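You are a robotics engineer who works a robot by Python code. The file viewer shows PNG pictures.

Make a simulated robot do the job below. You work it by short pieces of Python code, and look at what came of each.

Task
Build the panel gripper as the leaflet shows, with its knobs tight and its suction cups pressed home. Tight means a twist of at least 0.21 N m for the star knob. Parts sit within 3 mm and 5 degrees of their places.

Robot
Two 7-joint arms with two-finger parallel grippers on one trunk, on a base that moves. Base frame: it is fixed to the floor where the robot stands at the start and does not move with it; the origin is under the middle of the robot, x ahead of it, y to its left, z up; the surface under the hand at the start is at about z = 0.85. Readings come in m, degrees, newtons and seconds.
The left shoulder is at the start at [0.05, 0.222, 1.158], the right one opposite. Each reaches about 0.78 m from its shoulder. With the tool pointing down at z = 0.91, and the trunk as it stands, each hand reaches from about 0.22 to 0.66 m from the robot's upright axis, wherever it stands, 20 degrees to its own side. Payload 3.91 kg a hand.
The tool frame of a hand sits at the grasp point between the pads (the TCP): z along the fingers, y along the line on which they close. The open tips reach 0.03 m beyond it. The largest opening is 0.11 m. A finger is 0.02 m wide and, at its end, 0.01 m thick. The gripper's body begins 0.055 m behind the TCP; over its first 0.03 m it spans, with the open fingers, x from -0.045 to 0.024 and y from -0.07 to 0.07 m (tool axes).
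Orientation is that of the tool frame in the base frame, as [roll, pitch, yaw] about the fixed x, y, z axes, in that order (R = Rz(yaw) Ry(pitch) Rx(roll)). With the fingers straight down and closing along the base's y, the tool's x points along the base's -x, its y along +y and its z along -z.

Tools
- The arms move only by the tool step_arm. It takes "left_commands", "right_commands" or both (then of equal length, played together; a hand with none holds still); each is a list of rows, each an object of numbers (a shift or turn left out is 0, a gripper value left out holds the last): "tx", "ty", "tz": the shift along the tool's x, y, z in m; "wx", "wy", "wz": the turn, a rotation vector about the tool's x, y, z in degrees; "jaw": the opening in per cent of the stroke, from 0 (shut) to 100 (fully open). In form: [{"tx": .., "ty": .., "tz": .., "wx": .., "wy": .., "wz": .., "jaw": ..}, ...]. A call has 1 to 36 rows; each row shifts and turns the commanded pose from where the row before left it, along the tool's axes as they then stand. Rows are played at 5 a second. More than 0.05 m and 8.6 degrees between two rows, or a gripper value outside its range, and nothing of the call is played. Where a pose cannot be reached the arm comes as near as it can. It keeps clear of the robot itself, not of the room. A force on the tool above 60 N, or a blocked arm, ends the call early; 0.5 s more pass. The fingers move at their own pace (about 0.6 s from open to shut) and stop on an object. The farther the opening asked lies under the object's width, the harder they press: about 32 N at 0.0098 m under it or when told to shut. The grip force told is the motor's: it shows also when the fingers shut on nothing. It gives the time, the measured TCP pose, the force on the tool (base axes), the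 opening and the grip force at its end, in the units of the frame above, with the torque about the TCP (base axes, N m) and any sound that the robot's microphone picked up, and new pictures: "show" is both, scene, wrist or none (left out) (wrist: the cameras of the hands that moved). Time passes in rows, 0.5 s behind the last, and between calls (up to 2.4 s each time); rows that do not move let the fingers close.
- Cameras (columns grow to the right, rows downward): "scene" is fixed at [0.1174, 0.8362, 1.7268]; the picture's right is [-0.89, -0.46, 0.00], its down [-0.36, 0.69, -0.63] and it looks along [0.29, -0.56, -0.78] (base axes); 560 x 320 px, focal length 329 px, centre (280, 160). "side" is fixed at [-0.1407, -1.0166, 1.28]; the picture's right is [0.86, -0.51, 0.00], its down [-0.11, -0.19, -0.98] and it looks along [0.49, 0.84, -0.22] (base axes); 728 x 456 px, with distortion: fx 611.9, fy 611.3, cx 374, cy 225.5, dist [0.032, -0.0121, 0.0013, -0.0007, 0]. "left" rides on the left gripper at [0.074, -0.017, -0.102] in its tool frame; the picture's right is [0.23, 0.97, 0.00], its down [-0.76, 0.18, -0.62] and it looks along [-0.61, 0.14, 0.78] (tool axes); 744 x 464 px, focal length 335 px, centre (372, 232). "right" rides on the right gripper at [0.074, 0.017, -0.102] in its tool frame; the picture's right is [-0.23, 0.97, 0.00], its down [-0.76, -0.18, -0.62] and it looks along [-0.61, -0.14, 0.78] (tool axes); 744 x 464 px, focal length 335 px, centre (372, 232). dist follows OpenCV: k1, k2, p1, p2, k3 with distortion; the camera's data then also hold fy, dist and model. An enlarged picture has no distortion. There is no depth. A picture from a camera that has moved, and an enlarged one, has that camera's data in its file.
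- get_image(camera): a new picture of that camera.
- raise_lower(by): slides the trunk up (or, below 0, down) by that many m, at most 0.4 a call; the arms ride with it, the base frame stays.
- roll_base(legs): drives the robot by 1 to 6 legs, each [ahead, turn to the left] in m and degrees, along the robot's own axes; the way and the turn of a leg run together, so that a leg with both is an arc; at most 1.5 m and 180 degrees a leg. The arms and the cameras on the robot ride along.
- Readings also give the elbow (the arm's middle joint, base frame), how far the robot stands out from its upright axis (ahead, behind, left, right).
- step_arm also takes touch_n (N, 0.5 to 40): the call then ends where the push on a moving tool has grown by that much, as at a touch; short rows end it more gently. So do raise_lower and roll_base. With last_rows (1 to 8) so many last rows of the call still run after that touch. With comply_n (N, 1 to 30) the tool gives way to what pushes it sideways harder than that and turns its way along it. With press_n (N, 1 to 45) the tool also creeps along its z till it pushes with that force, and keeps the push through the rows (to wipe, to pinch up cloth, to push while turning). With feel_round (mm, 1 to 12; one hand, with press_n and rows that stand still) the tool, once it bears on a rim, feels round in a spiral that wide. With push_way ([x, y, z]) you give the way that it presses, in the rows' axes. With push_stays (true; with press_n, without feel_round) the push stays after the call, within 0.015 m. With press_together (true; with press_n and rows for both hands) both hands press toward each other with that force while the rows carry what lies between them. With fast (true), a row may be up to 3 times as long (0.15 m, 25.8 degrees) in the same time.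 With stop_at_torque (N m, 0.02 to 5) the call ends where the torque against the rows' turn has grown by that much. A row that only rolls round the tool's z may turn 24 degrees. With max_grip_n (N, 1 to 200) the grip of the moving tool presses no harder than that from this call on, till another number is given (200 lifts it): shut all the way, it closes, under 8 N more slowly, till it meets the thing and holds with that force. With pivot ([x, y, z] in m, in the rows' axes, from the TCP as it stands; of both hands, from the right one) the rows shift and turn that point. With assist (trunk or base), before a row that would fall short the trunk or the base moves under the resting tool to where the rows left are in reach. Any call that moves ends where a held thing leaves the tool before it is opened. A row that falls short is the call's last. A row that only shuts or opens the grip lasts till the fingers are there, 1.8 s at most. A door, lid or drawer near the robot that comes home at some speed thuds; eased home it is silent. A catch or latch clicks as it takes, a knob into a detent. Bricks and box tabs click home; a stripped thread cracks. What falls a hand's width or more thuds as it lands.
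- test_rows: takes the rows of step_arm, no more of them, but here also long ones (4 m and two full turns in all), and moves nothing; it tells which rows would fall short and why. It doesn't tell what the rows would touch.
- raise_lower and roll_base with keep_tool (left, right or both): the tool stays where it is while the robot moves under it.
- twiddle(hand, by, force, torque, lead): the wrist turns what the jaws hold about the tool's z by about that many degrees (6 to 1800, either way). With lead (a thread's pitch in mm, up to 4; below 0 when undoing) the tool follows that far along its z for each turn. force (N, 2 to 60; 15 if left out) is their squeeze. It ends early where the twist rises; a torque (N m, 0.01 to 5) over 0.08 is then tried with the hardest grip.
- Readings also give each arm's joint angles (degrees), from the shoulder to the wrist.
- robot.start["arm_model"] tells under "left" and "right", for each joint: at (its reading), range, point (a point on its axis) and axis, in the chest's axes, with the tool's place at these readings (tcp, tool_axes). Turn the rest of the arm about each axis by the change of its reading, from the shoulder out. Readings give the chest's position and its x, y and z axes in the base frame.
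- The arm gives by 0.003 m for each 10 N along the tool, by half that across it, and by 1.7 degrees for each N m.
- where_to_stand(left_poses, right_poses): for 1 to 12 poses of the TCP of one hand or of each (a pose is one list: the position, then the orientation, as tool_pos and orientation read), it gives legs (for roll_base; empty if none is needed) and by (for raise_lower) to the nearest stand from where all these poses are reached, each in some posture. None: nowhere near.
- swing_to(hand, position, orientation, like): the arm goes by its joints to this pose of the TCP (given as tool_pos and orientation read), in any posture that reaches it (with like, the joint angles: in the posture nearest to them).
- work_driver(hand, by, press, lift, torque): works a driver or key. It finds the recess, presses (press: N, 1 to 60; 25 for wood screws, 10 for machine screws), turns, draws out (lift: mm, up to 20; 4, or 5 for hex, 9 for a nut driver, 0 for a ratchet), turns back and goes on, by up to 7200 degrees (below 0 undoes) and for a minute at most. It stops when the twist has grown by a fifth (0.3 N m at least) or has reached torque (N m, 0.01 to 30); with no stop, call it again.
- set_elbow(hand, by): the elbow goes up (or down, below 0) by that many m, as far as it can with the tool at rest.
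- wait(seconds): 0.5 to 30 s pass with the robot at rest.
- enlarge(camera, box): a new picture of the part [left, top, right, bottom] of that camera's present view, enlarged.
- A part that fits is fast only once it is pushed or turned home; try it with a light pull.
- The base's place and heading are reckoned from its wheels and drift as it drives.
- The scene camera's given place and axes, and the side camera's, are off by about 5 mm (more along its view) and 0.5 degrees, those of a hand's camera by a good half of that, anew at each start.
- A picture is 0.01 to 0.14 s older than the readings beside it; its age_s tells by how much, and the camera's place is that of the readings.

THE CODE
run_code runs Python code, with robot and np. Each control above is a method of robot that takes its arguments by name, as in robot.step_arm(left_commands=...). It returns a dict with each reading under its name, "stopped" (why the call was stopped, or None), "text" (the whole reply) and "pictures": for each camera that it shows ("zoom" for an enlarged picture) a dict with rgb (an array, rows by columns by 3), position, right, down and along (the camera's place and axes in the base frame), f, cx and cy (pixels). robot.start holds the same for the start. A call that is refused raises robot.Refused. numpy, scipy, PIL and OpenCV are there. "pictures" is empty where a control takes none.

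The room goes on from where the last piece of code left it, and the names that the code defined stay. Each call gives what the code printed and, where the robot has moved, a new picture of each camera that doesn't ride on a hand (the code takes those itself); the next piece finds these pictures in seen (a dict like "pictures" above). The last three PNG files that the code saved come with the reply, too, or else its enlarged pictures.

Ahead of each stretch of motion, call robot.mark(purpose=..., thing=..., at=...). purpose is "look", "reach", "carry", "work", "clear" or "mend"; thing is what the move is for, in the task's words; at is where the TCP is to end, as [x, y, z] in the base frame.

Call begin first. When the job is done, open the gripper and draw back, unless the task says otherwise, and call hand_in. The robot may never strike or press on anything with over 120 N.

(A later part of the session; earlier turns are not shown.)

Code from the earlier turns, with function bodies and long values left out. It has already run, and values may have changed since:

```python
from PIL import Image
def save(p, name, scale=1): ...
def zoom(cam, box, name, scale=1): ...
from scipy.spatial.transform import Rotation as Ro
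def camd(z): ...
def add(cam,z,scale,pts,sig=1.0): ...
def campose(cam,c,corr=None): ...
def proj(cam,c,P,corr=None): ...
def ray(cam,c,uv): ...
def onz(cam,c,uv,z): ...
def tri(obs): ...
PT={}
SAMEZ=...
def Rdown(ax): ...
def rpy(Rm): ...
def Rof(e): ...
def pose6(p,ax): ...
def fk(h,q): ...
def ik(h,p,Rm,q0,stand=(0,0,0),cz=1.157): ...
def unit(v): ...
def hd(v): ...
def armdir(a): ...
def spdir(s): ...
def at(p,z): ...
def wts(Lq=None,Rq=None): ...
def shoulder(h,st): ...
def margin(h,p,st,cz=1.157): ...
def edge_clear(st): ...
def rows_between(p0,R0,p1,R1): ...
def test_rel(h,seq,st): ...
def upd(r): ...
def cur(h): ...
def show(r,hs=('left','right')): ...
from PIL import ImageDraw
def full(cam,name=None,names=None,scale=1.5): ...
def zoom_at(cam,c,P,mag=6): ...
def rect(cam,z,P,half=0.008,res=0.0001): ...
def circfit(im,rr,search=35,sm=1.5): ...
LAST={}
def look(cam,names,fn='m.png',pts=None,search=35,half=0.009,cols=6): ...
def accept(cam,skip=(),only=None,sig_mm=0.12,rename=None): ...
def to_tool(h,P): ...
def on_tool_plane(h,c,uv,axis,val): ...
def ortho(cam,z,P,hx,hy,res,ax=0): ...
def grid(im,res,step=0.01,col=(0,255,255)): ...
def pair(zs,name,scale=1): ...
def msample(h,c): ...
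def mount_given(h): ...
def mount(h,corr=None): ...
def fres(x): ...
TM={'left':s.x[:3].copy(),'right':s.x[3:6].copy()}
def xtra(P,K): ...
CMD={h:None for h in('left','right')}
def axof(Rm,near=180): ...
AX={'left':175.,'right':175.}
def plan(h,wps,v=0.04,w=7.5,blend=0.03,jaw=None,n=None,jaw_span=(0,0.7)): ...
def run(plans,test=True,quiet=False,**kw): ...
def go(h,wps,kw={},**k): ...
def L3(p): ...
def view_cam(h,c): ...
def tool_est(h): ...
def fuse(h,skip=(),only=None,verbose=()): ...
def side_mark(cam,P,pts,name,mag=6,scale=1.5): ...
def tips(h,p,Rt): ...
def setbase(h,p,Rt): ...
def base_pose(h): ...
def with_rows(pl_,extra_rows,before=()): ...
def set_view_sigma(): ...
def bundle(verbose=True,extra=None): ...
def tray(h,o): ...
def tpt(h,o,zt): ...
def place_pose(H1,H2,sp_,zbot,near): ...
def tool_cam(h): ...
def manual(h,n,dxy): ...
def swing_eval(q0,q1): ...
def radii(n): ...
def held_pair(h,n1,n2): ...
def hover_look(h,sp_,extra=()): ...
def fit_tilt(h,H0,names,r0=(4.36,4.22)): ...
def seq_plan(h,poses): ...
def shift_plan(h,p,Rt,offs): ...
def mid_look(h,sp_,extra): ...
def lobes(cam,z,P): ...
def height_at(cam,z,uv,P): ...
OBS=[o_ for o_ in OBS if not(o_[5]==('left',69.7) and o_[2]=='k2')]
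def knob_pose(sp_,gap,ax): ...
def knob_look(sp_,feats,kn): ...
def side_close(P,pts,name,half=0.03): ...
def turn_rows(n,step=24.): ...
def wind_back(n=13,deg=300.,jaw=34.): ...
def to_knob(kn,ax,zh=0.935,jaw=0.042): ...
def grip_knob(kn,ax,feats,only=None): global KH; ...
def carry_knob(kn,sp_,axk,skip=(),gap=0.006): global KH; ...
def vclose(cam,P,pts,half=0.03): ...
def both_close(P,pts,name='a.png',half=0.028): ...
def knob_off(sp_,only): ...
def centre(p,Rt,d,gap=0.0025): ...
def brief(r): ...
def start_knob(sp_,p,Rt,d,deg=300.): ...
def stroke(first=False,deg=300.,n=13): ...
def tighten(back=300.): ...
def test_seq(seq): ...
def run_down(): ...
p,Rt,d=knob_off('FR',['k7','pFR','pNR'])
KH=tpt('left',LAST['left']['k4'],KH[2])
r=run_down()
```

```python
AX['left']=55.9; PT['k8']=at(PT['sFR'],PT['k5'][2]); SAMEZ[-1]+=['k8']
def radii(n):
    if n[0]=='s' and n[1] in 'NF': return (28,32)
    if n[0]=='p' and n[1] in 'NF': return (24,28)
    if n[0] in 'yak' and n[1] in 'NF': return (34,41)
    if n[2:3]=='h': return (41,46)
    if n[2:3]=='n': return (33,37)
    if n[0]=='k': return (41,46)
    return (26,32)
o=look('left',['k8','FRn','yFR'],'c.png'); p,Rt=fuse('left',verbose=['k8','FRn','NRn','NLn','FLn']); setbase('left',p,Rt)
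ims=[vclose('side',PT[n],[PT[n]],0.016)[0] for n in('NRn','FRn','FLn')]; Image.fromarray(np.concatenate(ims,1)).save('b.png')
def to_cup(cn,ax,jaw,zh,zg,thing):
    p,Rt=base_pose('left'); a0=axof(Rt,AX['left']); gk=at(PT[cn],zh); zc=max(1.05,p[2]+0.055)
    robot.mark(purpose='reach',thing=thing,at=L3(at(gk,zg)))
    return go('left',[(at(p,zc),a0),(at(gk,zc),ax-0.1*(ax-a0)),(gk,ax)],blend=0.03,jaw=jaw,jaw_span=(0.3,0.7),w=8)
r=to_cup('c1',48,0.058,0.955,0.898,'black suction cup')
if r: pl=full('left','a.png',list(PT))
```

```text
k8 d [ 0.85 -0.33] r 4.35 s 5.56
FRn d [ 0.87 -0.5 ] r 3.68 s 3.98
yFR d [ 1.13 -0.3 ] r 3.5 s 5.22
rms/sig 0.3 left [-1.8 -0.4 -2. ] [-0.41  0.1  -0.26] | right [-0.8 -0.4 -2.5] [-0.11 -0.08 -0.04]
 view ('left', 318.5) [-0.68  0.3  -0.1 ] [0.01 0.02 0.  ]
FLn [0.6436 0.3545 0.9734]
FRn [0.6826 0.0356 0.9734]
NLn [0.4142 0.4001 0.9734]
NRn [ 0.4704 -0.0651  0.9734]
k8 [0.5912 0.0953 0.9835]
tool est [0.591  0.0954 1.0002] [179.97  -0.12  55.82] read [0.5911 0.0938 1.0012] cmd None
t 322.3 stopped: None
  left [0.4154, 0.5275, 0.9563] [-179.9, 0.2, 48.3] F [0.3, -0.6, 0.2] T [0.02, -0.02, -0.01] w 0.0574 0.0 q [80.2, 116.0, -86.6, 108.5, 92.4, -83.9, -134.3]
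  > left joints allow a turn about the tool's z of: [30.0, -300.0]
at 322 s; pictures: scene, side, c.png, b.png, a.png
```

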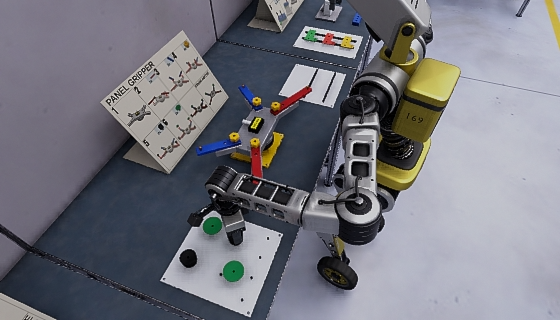

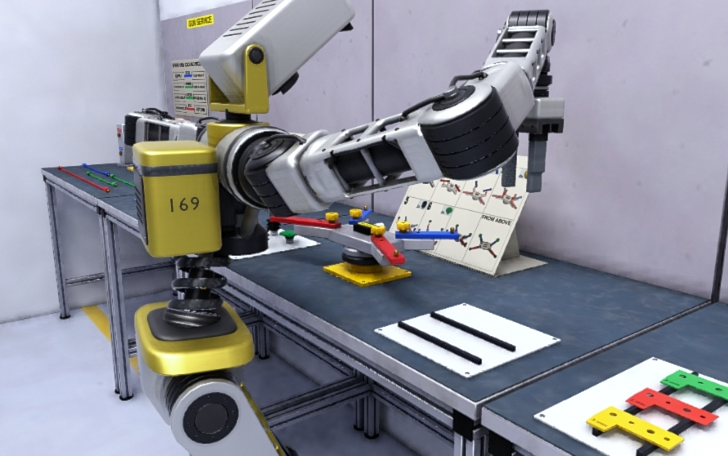

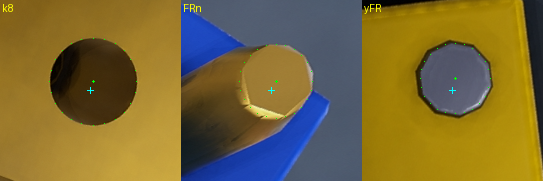

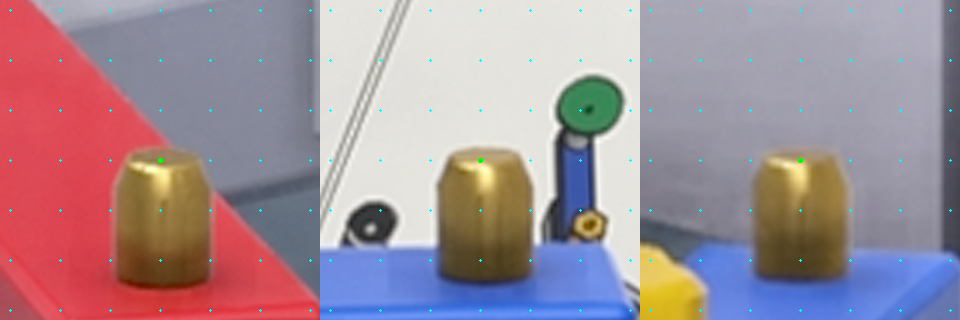

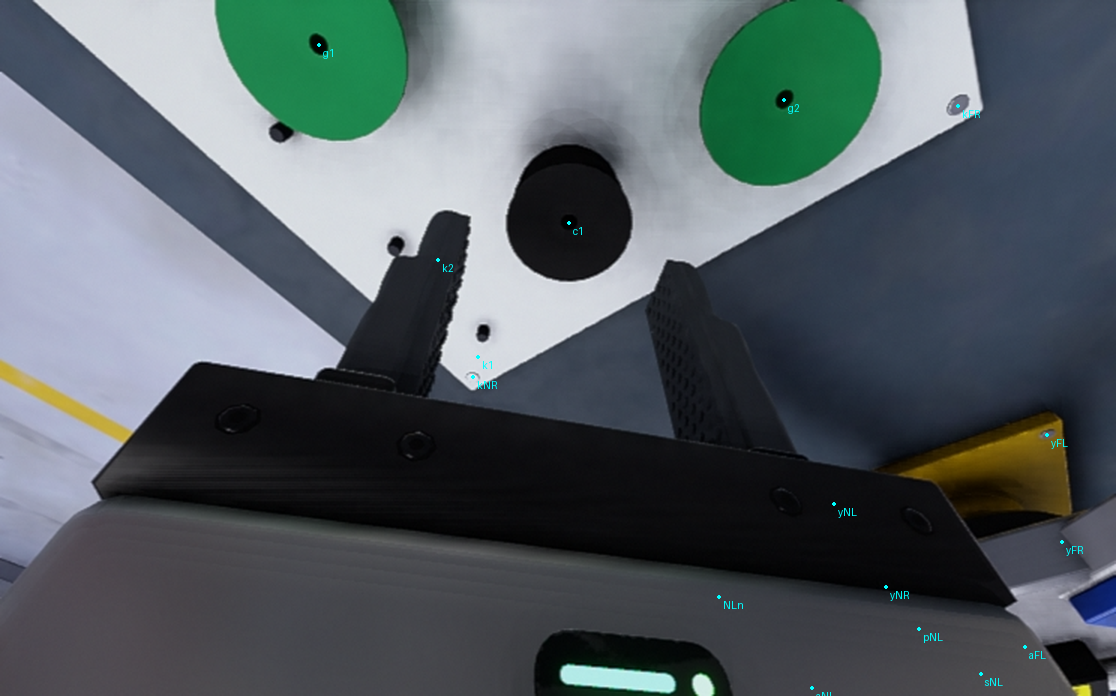

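```python
cs_=camd(robot.get_image(camera='side')['pictures']['side'])
for n,du,dz in(('NRn',0.25,0.3),('FRn',0.55,0.4),('FLn',0.1,0.3)):
    z=zoom_at('side',cs_,PT[n]); a=unit(np.cross((PT[n]-cs_['position'])*[1,1,0],[0,0,1.]))
    OBS.append(('side',camd(z),n,tuple(proj('side',camd(z),PT[n]+a*du*1e-3+[0,0,dz*1e-3])),0.5,('side',0.0)))
o=look('left',['c1','g1','g2','kFR','kNR'],'c.png')
def grip_cup(cn,ax,zg,feats,only=None):
    p,Rt=fuse('left',only=only,verbose=[cn]); setbase('left',p,Rt)
    r=run({'left':with_rows(plan('left',[(at(PT[cn],zg),ax)],v=0.02),[{},{'jaw':0.}])})
    o=look('left',[cn]+feats,'b.png'); pl=full('left','a.png',list(PT))
grip_cup('c1',48,0.899,['g1','g2','kFR'])
```

```text
c1 d [ 0.25 -0.33] r 2.98 s 3.28
g1 d [ 0.05 -0.18] r 2.95 s 6.18
g2 d [ 0.38 -0.13] r 2.95 s 5.63
kFR d [0.43 0.02] r 3.9 s 5.4
kNR d [ 0.2 -0.6] r 3.88 s 4.93
rms/sig 0.31 left [-1.8 -0.4 -2.1] [-0.41  0.1  -0.25] | right [-0.8 -0.4 -2.5] [-0.11 -0.08 -0.03]
 view ('left', 322.3) [-0.32  0.16 -0.28] [-0.01 -0.03 -0.08]
c1 [0.4177 0.5274 0.8958]
tool est [0.4161 0.5286 0.956 ] [-179.81    0.17   48.28] read [0.4154 0.5275 0.9563] cmd [0.4177 0.5275 0.955 ]
t 324.5 stopped: None
  left [0.4181, 0.5248, 0.8987] [179.6, -0.1, 47.8] F [-0.9, 0.3, 0.6] T [-0.01, 0.0, -0.03] w 0.042 32.0 q [78.8, 113.9, -96.2, 107.5, 89.7, -72.7, -134.0]
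  > left joints allow a turn about the tool's z of: [30.0, -300.0]
c1 d [ 1.43 -1.05] r 2.98 s 5.6
g1 d [0.45 0.45] r 2.98 s 6.17
g2 d [0.88 0.25] r 2.98 s 5.56
kFR d [1.1  0.12] r 3.98 s 5.37
at 325 s; pictures: scene, side, c.png, b.png, a.png
```

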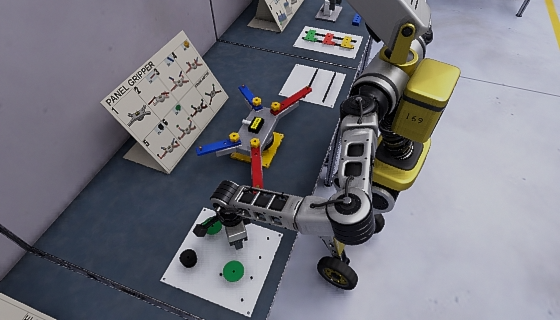

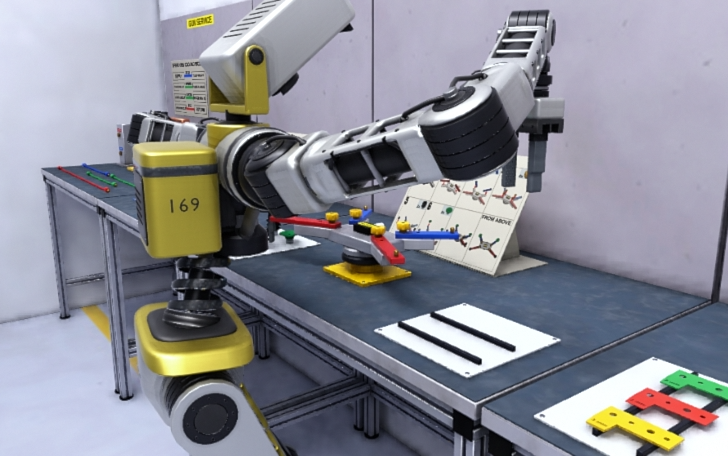

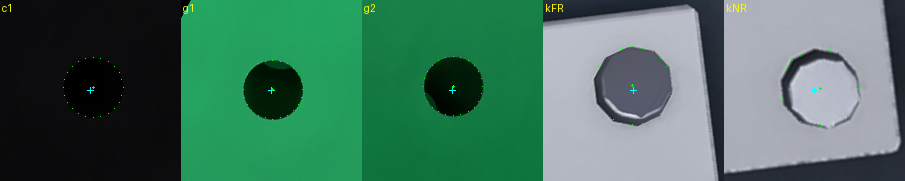

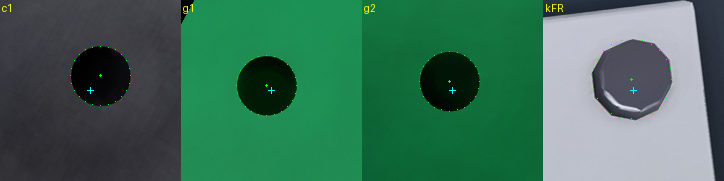

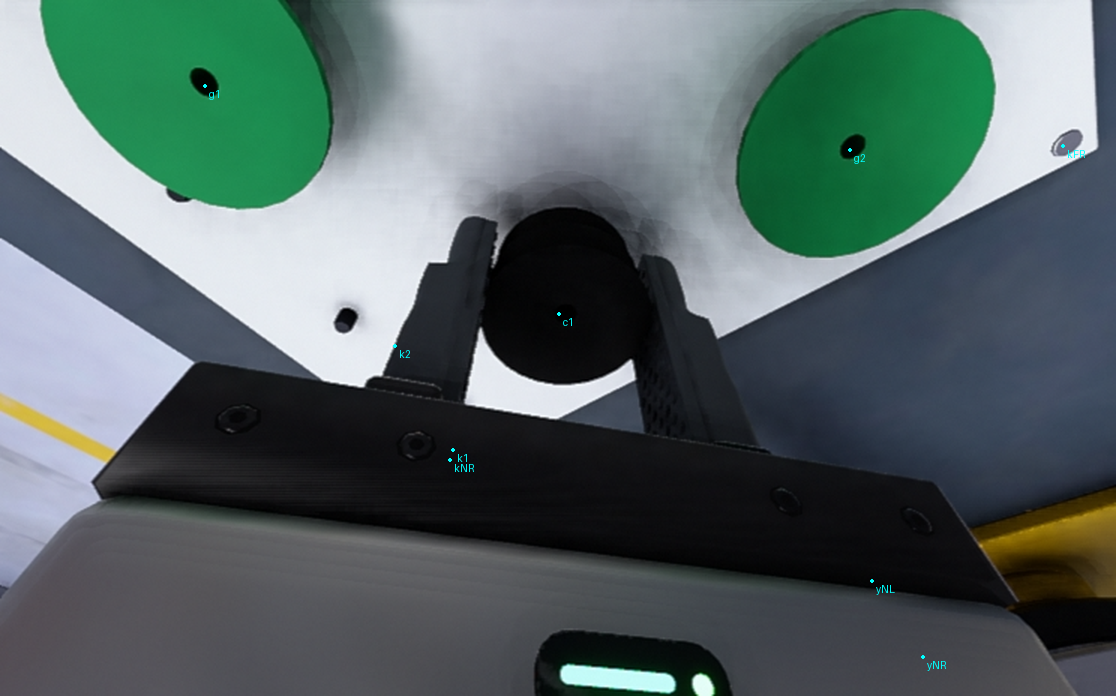

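```python
ZPL=0.854
def cup_pose(nn,gap,ax): return PT[nn]+[0,0,gap+CB]-Rdown(ax)@KH
def carry_cup(cn,nn,axk,thing,skip=(),gap=0.007,zc=None):
    global KH,CB
    p,Rt=fuse('left',skip=[cn]+list(skip),verbose=[cn,nn]); zt=((PT[cn]-p)@Rt)[2]; KH=tpt('left',LAST['left'][cn],zt); CB=PT[cn][2]-ZPL; print('cup in tool',KH*1000,CB)
    tp=cup_pose(nn,gap,axk); setbase('left',p,Rt); a0=axof(Rt,AX['left']); zc=zc or tp[2]+0.03
    pl_=plan('left',[(at(p,zc),a0+0.2*(axk-a0)),(at(tp,zc),axk),(tp,axk)],blend=0.035,v=0.04,w=8); print(len(pl_[0]))
    robot.mark(purpose='carry',thing=thing,at=L3(tp-[0,0,gap+0.012]))
    return run({'left':pl_})
r=carry_cup('c1','NLn',33,'black suction cup')
if r: pl=full('left','a.png',list(PT)); knob_look('NL',['k5','pNL','yNL','k6','g2','kNR','kFR','g1'],'c1'); both_close(PT['NLn']+[0,0,0.012],[PT['NLn']],'c.png',0.03)
```

```text
rms/sig 0.31 left [-1.8 -0.4 -2. ] [-0.41  0.1  -0.25] | right [-0.8 -0.4 -2.5] [-0.11 -0.08 -0.03]
 view ('left', 324.5) [-0.63 -0.38 -0.37] [ 0.    0.02 -0.02]
NLn [0.4142 0.4002 0.9735]
c1 [0.4178 0.5275 0.8958]
tool est [0.4179 0.5259 0.8991] [179.58   0.01  47.79] read [0.4181 0.5248 0.8987] cmd [0.4177 0.5274 0.899 ]
cup in tool [0.7549 0.2906 3.3118] 0.04180604868251214
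10
t 326.9 stopped: None
  left [0.4133, 0.4019, 1.0252] [-180.0, 0.2, 33.2] F [-1.0, -0.6, -0.2] T [0.0, 0.03, -0.01] w 0.042 31.5 q [78.8, 113.9, -68.8, 130.9, 100.8, -95.3, -123.5]
  > left joints allow a turn about the tool's z of: [50.0, -300.0]
k5 d [-0.65  0.9 ] r 4.32 s 5.74
pNL d [-0.45  0.5 ] r 2.5 s 4.81
yNL d [3.65 3.4 ] r 4.12 s 0.91
kNR d [-0.07  0.7 ] r 3.85 s 5.21
c1 d [-0.02  0.  ] r 2.95 s 6.03
knob in tool [0.734  0.2769 3.3118]
at 327 s; pictures: scene, side, a.png, b.png, c.png
```

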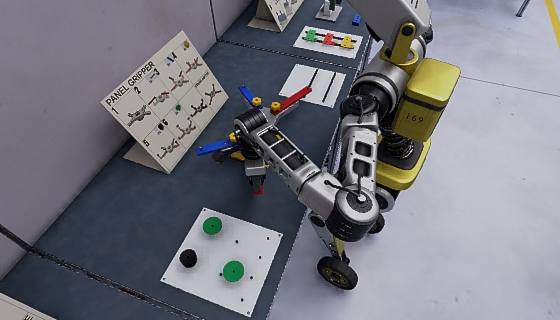

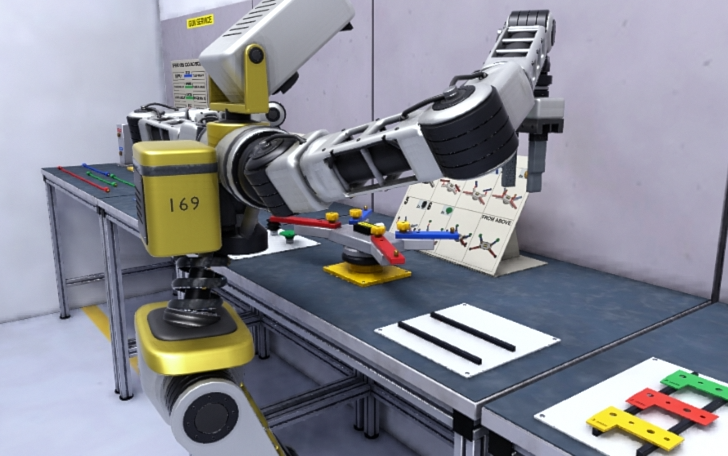

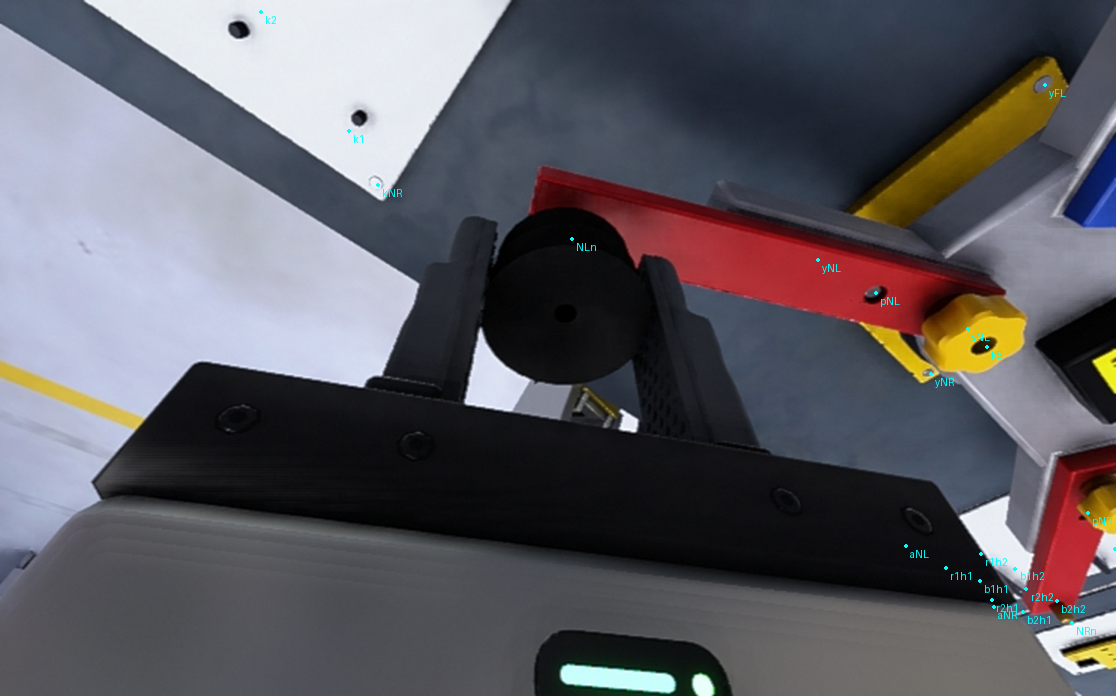

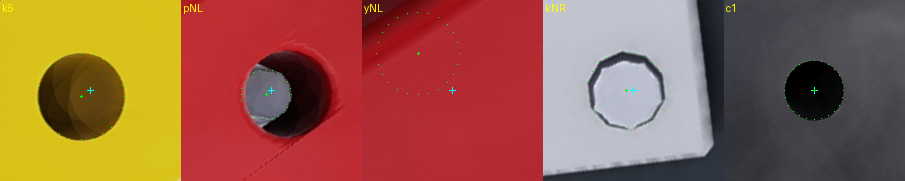

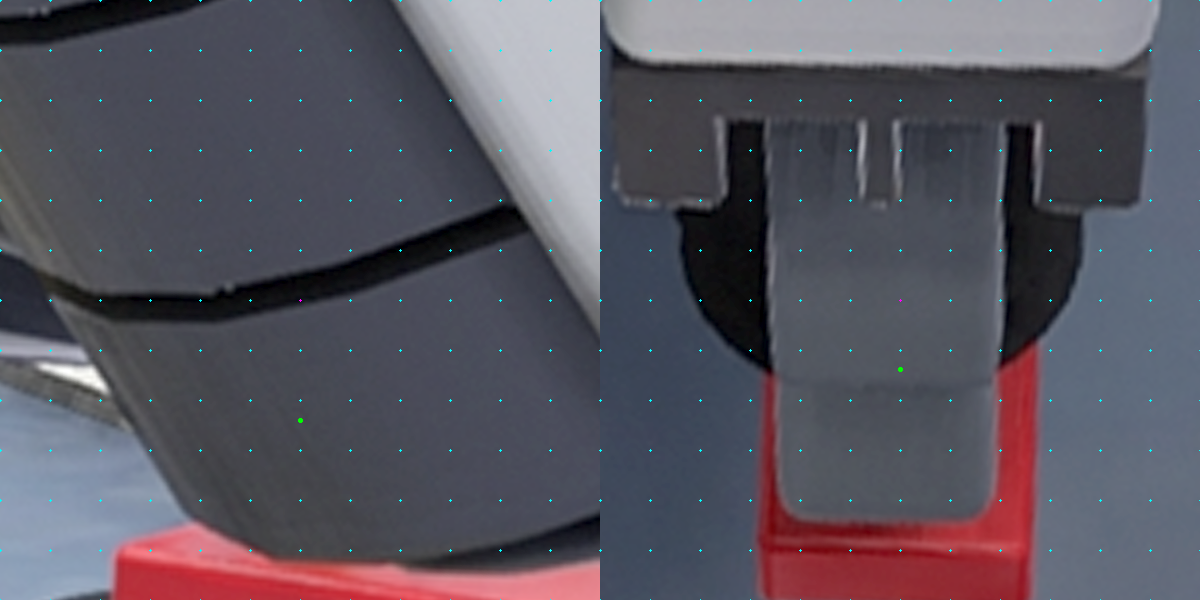

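```python
RID={'c':[(0.0034,0.0212),(-0.0095,0.0200),(-0.0218,0.0195)],'g':[(0.004,0.028),(0.0018,0.028),(-0.006,0.0135)]}
def cup_overlay(cn,p,Rt,nn=None,name='c.png',tilt=(0,0)):
    c=camd(robot.get_image(camera='left')['pictures']['left']); z=zoom_at('left',c,p+Rt@(KH+[0,0,0.018]),2.6); zc=camd(z); sc=1.5
    im=Image.fromarray((255*(z['rgb']/255.)**0.5).astype(np.uint8)).resize((int(744*sc),int(464*sc)),Image.LANCZOS); d=ImageDraw.Draw(im)
    Rm=mount('left')[1]
    def pr(q): q=(q-TM['left'])@Rm; return (np.array([zc['f']*q[0]/q[2]+zc['cx'],zc['f']*q[1]/q[2]+zc['cy']])+.5)*sc
    Rk=Ro.from_rotvec(np.radians([tilt[0],tilt[1],0])).as_matrix()
    for dz,rr in RID[cn[0]]:
        for a in np.radians(np.arange(0,360,6)):
            u,v=pr(KH+Rk@np.array([rr*np.cos(a),rr*np.sin(a),-dz])); d.point((u,v),fill=(0,255,0)); d.point((u+1,v),fill=(0,255,0))
    if nn:
        e=unit((PT[nn]-PT['s'+nn[:2]])*[1,1,0]); n_=np.array([-e[1],e[0],0]); B=at(PT[nn],PT['sNL'][2]-0.011)
        pts=[B+e*0.013+n_*t for t in np.linspace(-.014,.014,15)]+[B+e*t+n_*s_*0.014 for t in np.arange(-.06,.013,.002) for s_ in(-1,1)]
        for Q in pts: u,v=pr((Q-[0,0,0.0008]-p)@Rt); d.ellipse([u-1,v-1,u+1,v+1],fill=(0,255,255))
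    im.save(name)
def cup_off(cn,nn,only):
    p,Rt=fuse('left',only=only,verbose=[nn]); kb=p+Rt@(KH+[0,0,CB]); d=PT[nn]-kb; print('nipple - cup bottom',d*1000,'in tool',(d@Rt)*1000)
    both_close(PT[nn]+[0,0,0.012],[PT[nn],kb,p+Rt@KH,p+Rt@(KH+[0,0,0.0218])],'a.png',0.03); cup_overlay(cn,p,Rt,nn); return p,Rt,d
knob_look('NL',['k5','pNL','kNR','yFL'],'c1')
p,Rt,d=cup_off('c1','NLn',['k5','pNL','kNR','yFL'])
```

```text
k5 d [-0.65  0.9 ] r 4.32 s 5.86
pNL d [-0.45  0.5 ] r 2.5 s 4.81
kNR d [-0.07  0.7 ] r 3.85 s 5.2
yFL d [-0.45  0.65] r 3.55 s 5.45
c1 d [-0.02  0.  ] r 2.95 s 5.89
knob in tool [0.734  0.2769 3.3118]
rms/sig 0.31 left [-1.8 -0.4 -2. ] [-0.42  0.1  -0.25] | right [-0.8 -0.4 -2.5] [-0.11 -0.08 -0.03]
 view ('left', 326.9) [ 0.38 -0.44  0.22] [-0.04  0.04  0.03]
NLn [0.4141 0.4002 0.9735]
tool est [0.4137 0.403  1.0248] [179.95   0.09  33.16] read [0.4133 0.4019 1.0252] cmd [0.4134 0.4    1.0256]
nipple - cup bottom [-0.3357 -2.8843 -6.0997] in tool [-1.8488  2.2258  6.1046]
at 327 s; pictures: b.png, a.png, c.png
```

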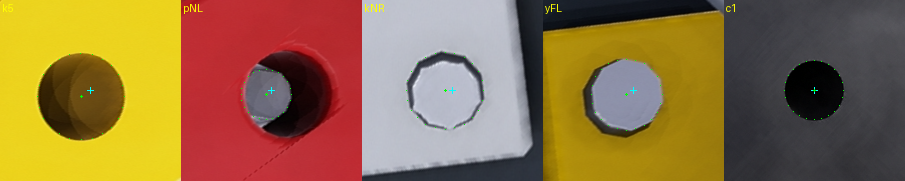

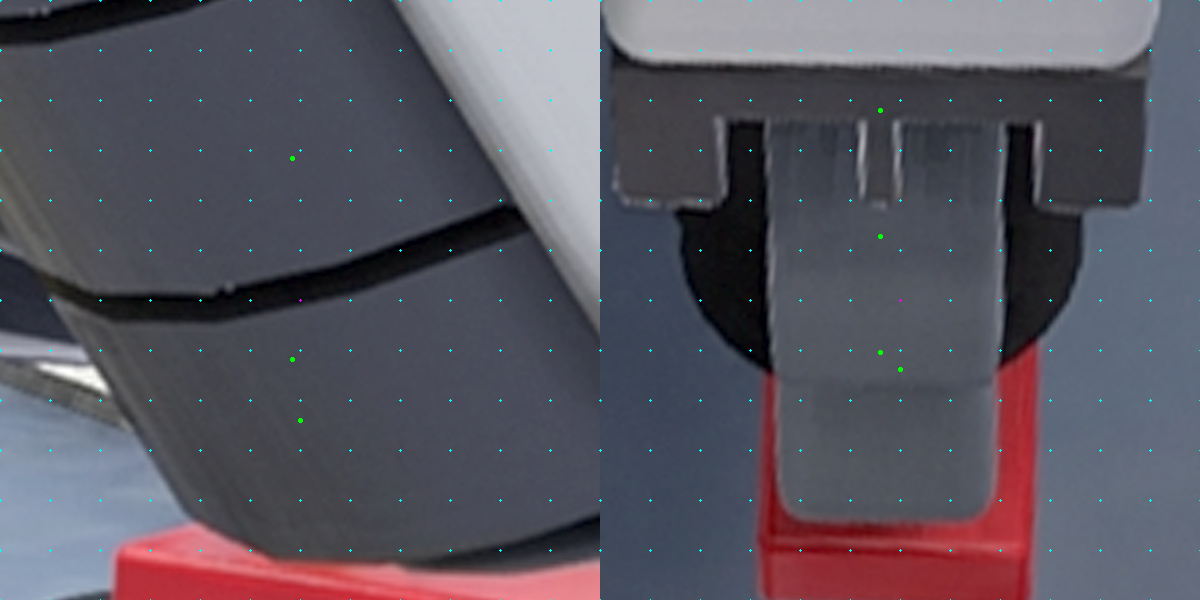

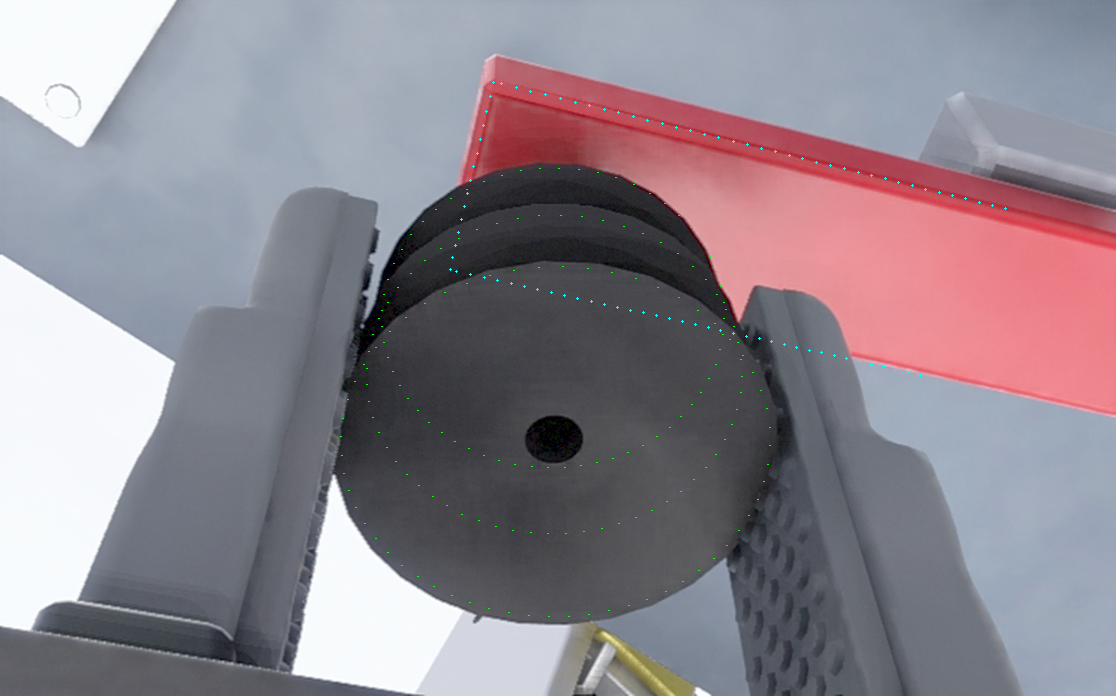

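```python
r=centre(p,Rt,d)
knob_look('NL',['k5','pNL','kNR','yFL'],'c1')
p,Rt,d=cup_off('c1','NLn',['k5','pNL','kNR','yFL'])
```

```text
t 327.6 stopped: None
  left [0.4133, 0.3981, 1.021] [179.9, 0.1, 33.2] F [0.9, 0.3, -0.6] T [-0.03, 0.01, 0.03] w 0.042 31.9 q [78.5, 113.7, -69.3, 131.7, 100.4, -94.5, -122.6]
  > left joints allow a turn about the tool's z of: [50.0, -290.0]
k5 d [ 1.3  -0.25] r 4.38 s 5.83
pNL d [ 1.2  -0.02] r 2.5 s 4.93
kNR d [0.75 0.95] r 3.88 s 5.28
yFL d [1.62 0.17] r 3.58 s 5.36
c1 d [-0.02  0.  ] r 2.95 s 5.74
knob in tool [0.734  0.2769 3.3118]
rms/sig 0.31 left [-1.8 -0.4 -2. ] [-0.42  0.09 -0.25] | right [-0.7 -0.4 -2.5] [-0.11 -0.08 -0.03]
 view ('left', 327.6) [-0.98 -0.76 -0.77] [-0.02  0.03  0.  ]
NLn [0.4141 0.4003 0.9736]
tool est [0.4139 0.3991 1.0208] [179.89   0.1   33.16] read [0.4133 0.3981 1.021 ] cmd [0.4134 0.4001 1.0212]
nipple - cup bottom [-0.4916  1.1119 -2.1087] in tool [ 0.2003 -1.2039  2.106 ]
at 328 s; pictures: scene, side, b.png, a.png, c.png
```

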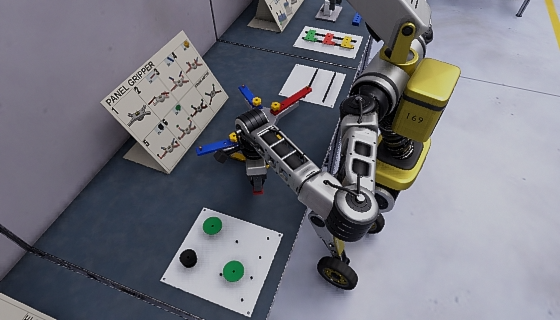

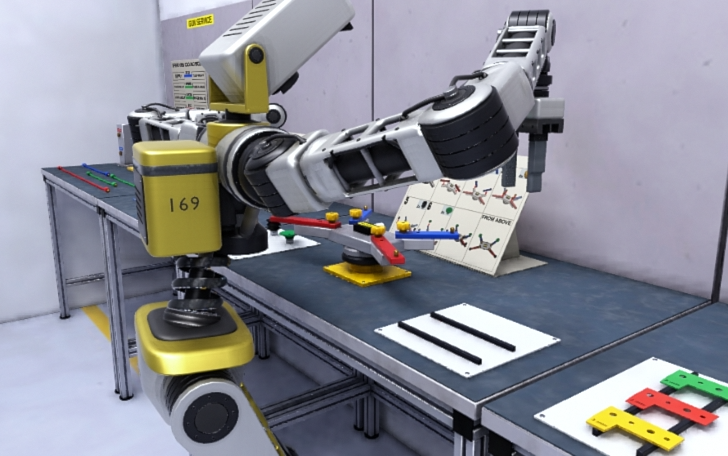

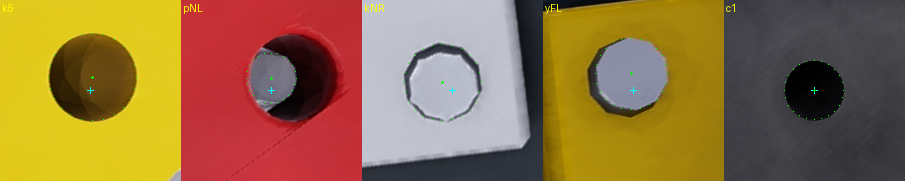

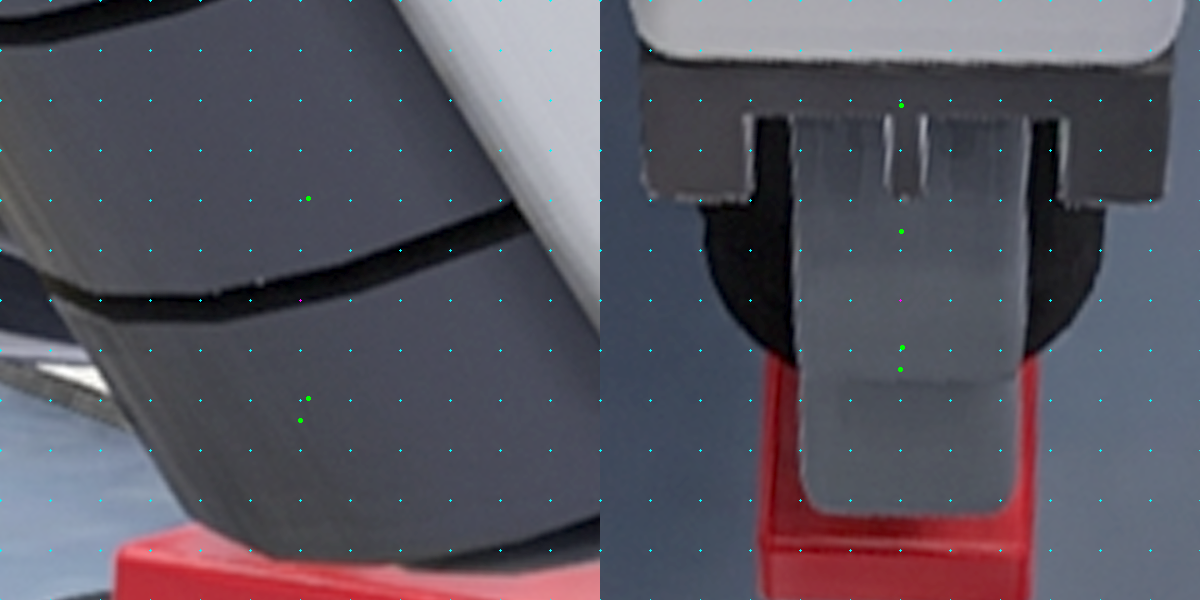

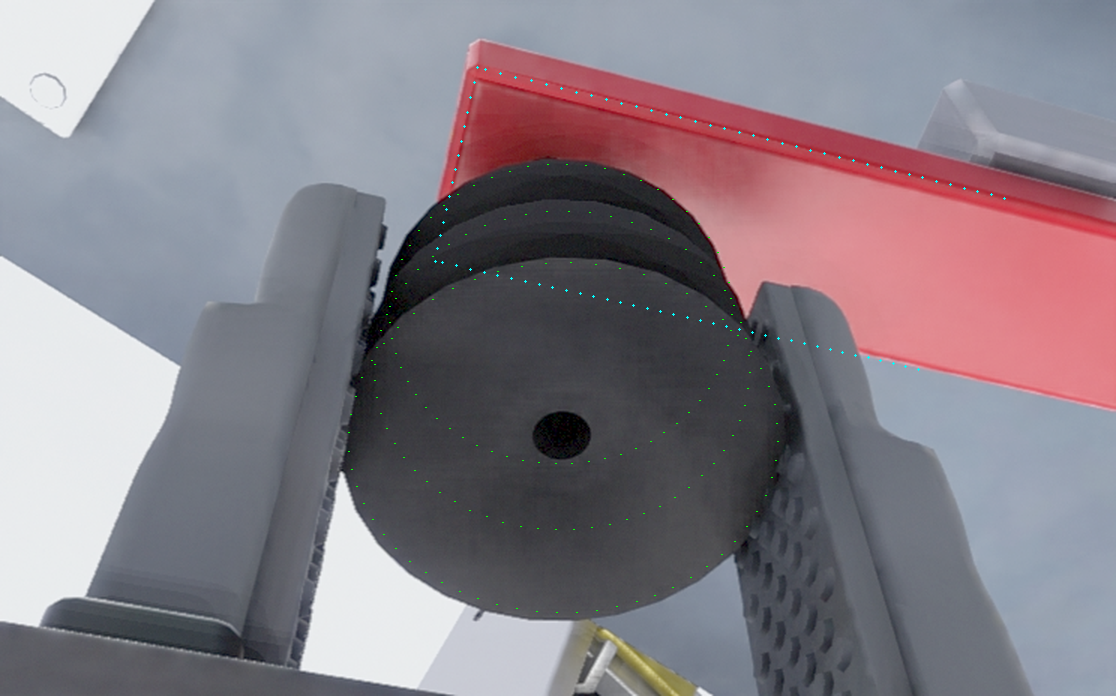

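```python
def sunk(nn,r): return PT[nn][2]-(r['left_tool_pos'][2]-KH[2]-CB)
def set_cup(nn,thing,p,Rt,d):
    robot.mark(purpose='work',thing=thing,at=L3(at(PT[nn],PT[nn][2]-0.012+CB+KH[2])))
    dt=d@Rt
    r=upd(robot.step_arm(left_commands=[{'tx':float(dt[0]),'ty':float(dt[1])}]+[{}]*6,press_n=5)); brief(r); CMD['left']=None
    print('sunk mm',sunk(nn,r)*1000); return r
r=set_cup('NLn','black suction cup',p,Rt,d)
knob_look('NL',['k5','pNL','kNR','yFL'],'c1')
p,Rt,d=cup_off('c1','NLn',['k5','pNL','kNR','yFL'])
```

```text
t 329.5 None [0.4129, 0.3993, 1.0093] F [0.7, 0.8, -0.3] T [0.01, -0.02, -0.01] w 0.042 q [77.7, 114.1, -71.2, 132.0, 98.9, -92.2, -123.0] []
sunk mm 9.387742931568187
k5 d [ 0.47 -0.35] r 4.35 s 5.75
pNL d [ 0.48 -0.48] r 2.45 s 4.88
kNR d [ 0.12 -0.48] r 3.85 s 5.2
yFL d [ 0.55 -0.15] r 3.58 s 5.44
c1 d [-0.02  0.  ] r 2.95 s 5.85
knob in tool [0.734  0.2768 3.3118]
rms/sig 0.31 left [-1.8 -0.4 -2. ] [-0.42  0.09 -0.25] | right [-0.7 -0.4 -2.5] [-0.11 -0.08 -0.02]
 view ('left', 329.5) [-0.27  0.32 -0.13] [-0.01  0.   -0.07]
NLn [0.4142 0.4003 0.9736]
tool est [0.4137 0.3999 1.0099] [179.9    0.06  33.18] read [0.4129 0.3993 1.0093] cmd None
nipple - cup bottom [-0.2925  0.2355  8.7743] in tool [-0.1254 -0.3424 -8.7748]
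at 329 s; pictures: scene, side, b.png, a.png, c.png
```

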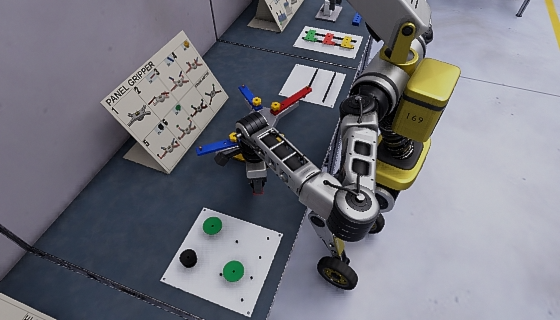

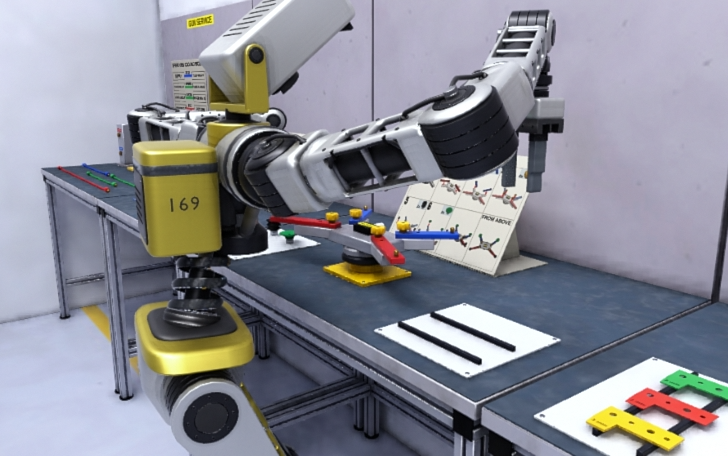

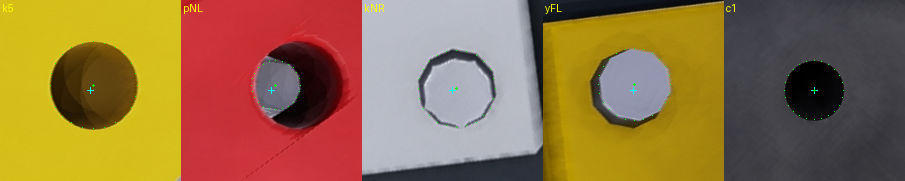

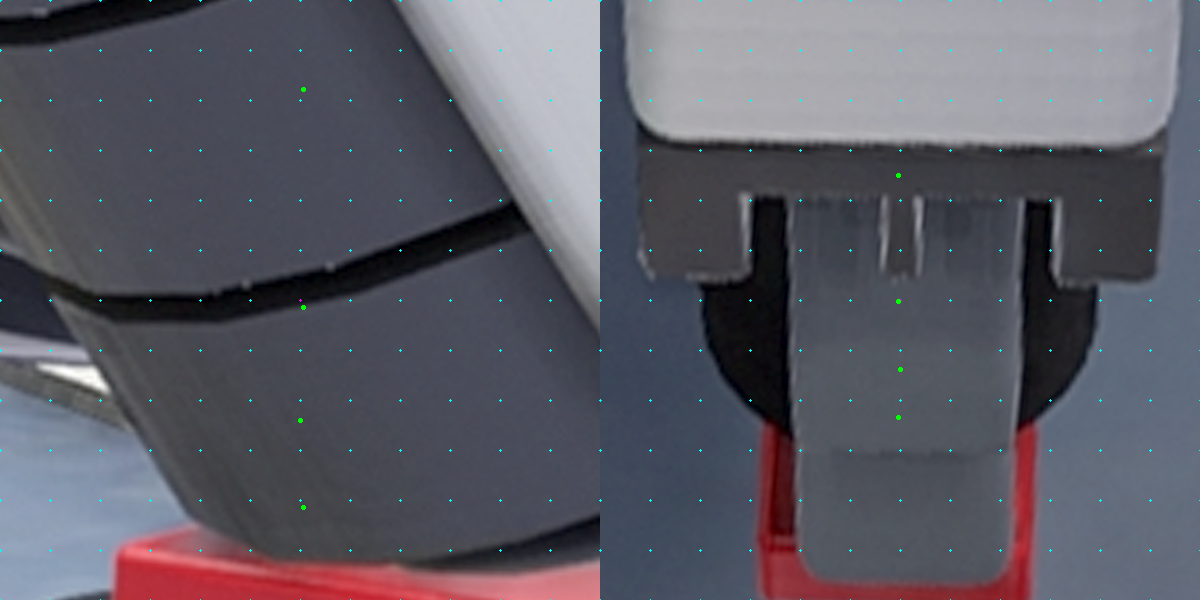

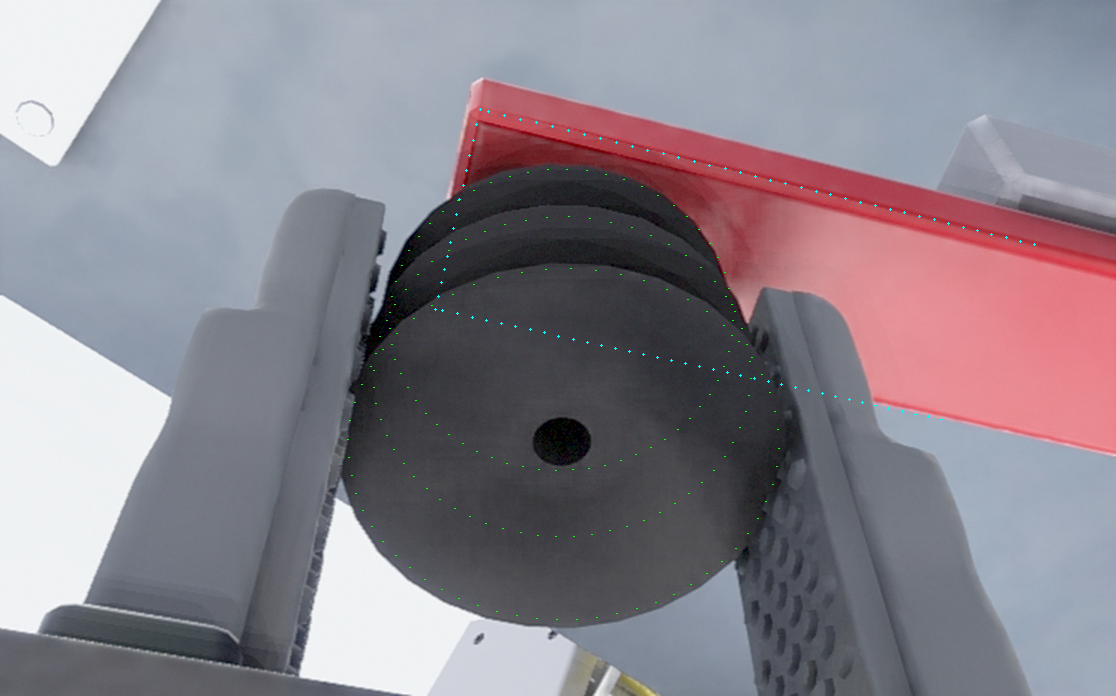

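```python
def extra_lines(r): print([l for l in r['text'].split('\n') if not l.startswith(('left_','right_','clock','trunk','robot x','stands','chest','left joints'))], 'mean F',r.get('left_mean force'))
def press_home(nn,f=22,n=8):
    r=upd(robot.step_arm(left_commands=[{}]*n,press_n=f)); brief(r); extra_lines(r); print('sunk mm',sunk(nn,r)*1000); return r
r=press_home('NLn')
knob_look('NL',['k5','pNL','kNR','yFL'],'c1')
p,Rt,d=cup_off('c1','NLn',['k5','pNL','kNR','yFL'])
```

```text
t 331.3 None [0.4127, 0.4, 1.008] F [-0.5, 3.0, 22.7] T [-0.24, -0.11, -0.02] w 0.0423 q [77.2, 114.7, -71.9, 132.4, 98.0, -90.5, -123.4] ['heard: snap']
['heard: snap'] mean F [-1.02, 2.78, 18.12]
sunk mm 10.678048196051893
k5 d [-0.3  -1.22] r 4.4 s 5.77
pNL d [-0.48 -0.98] r 2.48 s 4.89
kNR d [-1.6  -0.05] r 3.88 s 5.12
yFL d [-0.28 -0.43] r 3.58 s 5.43
c1 d [-0.12 -0.1 ] r 2.95 s 5.57
knob in tool [0.5945 0.306  3.3118]
rms/sig 0.31 left [-1.8 -0.4 -2. ] [-0.42  0.09 -0.24] | right [-0.7 -0.4 -2.5] [-0.11 -0.08 -0.02]
 view ('left', 331.3) [ 0.6  -0.01 -1.  ] [-0.01 -0.06 -0.04]
NLn [0.4141 0.4002 0.9736]
tool est [0.4133 0.4002 1.0068] [179.57  -0.65  33.18] read [0.4127 0.4    1.008 ] cmd None
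nipple - cup bottom [-0.5972 -0.1617 11.8989] in tool [ -0.4529  -0.1025 -11.9059]
at 331 s; pictures: scene, side, b.png, a.png, c.png
```

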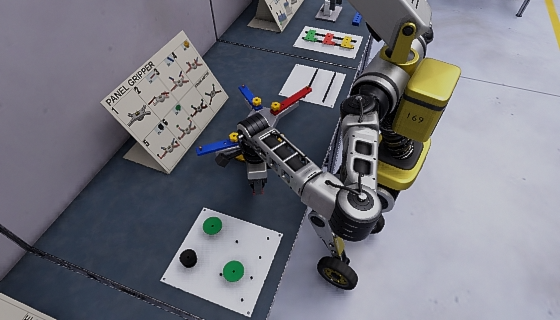

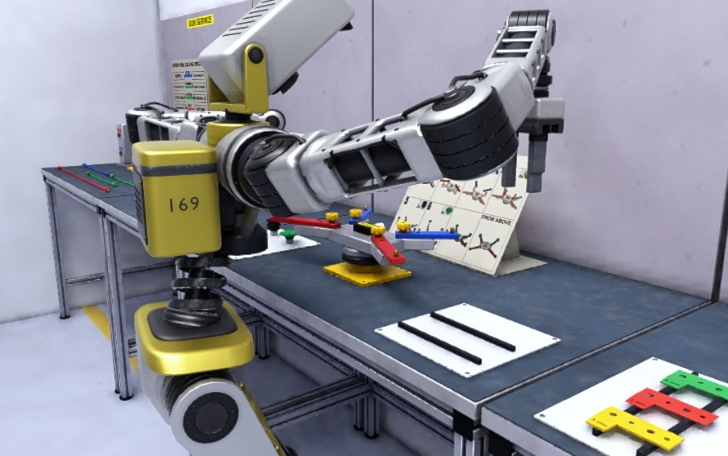

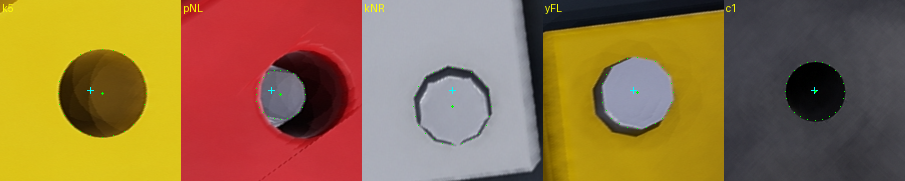

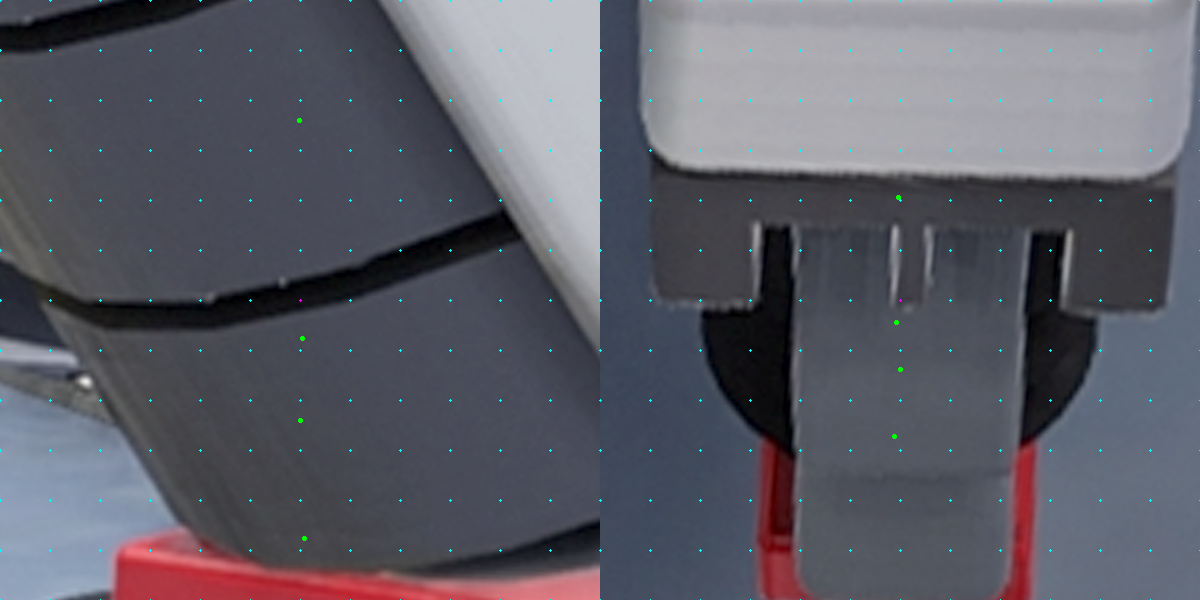

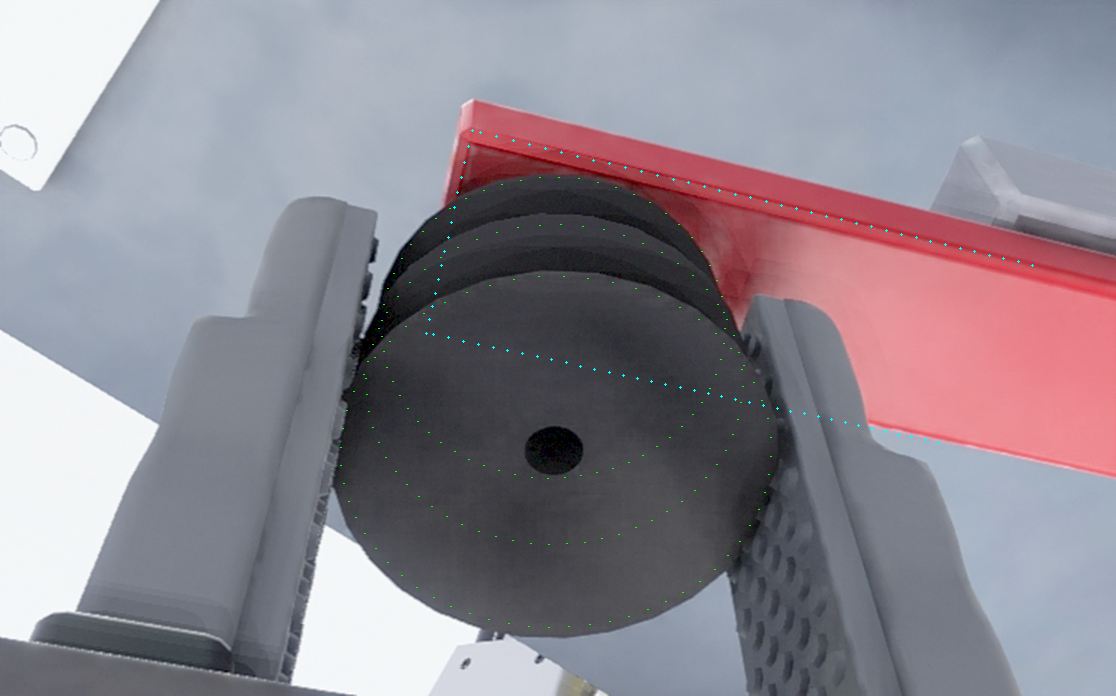

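```python
def tug(nn):
    r=upd(robot.step_arm(left_commands=[{'tz':-0.0008}]*3+[{},{}],touch_n=6)); brief(r); extra_lines(r); print('sunk mm',sunk(nn,r)*1000); return r
r=tug('NLn')
```

```text
t 332.2 stopped in row 2 (left hand): the force on the tool changed by as much as was asked; the commanded pose now lies on the row's line, as far along as the tool got [0.4127, 0.4001, 1.0079] F [-1.5, -0.3, -0.1] T [0.02, -0.1, 0.0] w 0.0423 q [77.0, 114.8, -71.5, 132.4, 98.4, -90.7, -123.3] []
["stopped in row 2 (left hand): the force on the tool changed by as much as was asked; the commanded pose now lies on the row's line, as far along as the tool got"] mean F None
sunk mm 10.785084499224329
at 332 s; pictures: scene, side
```

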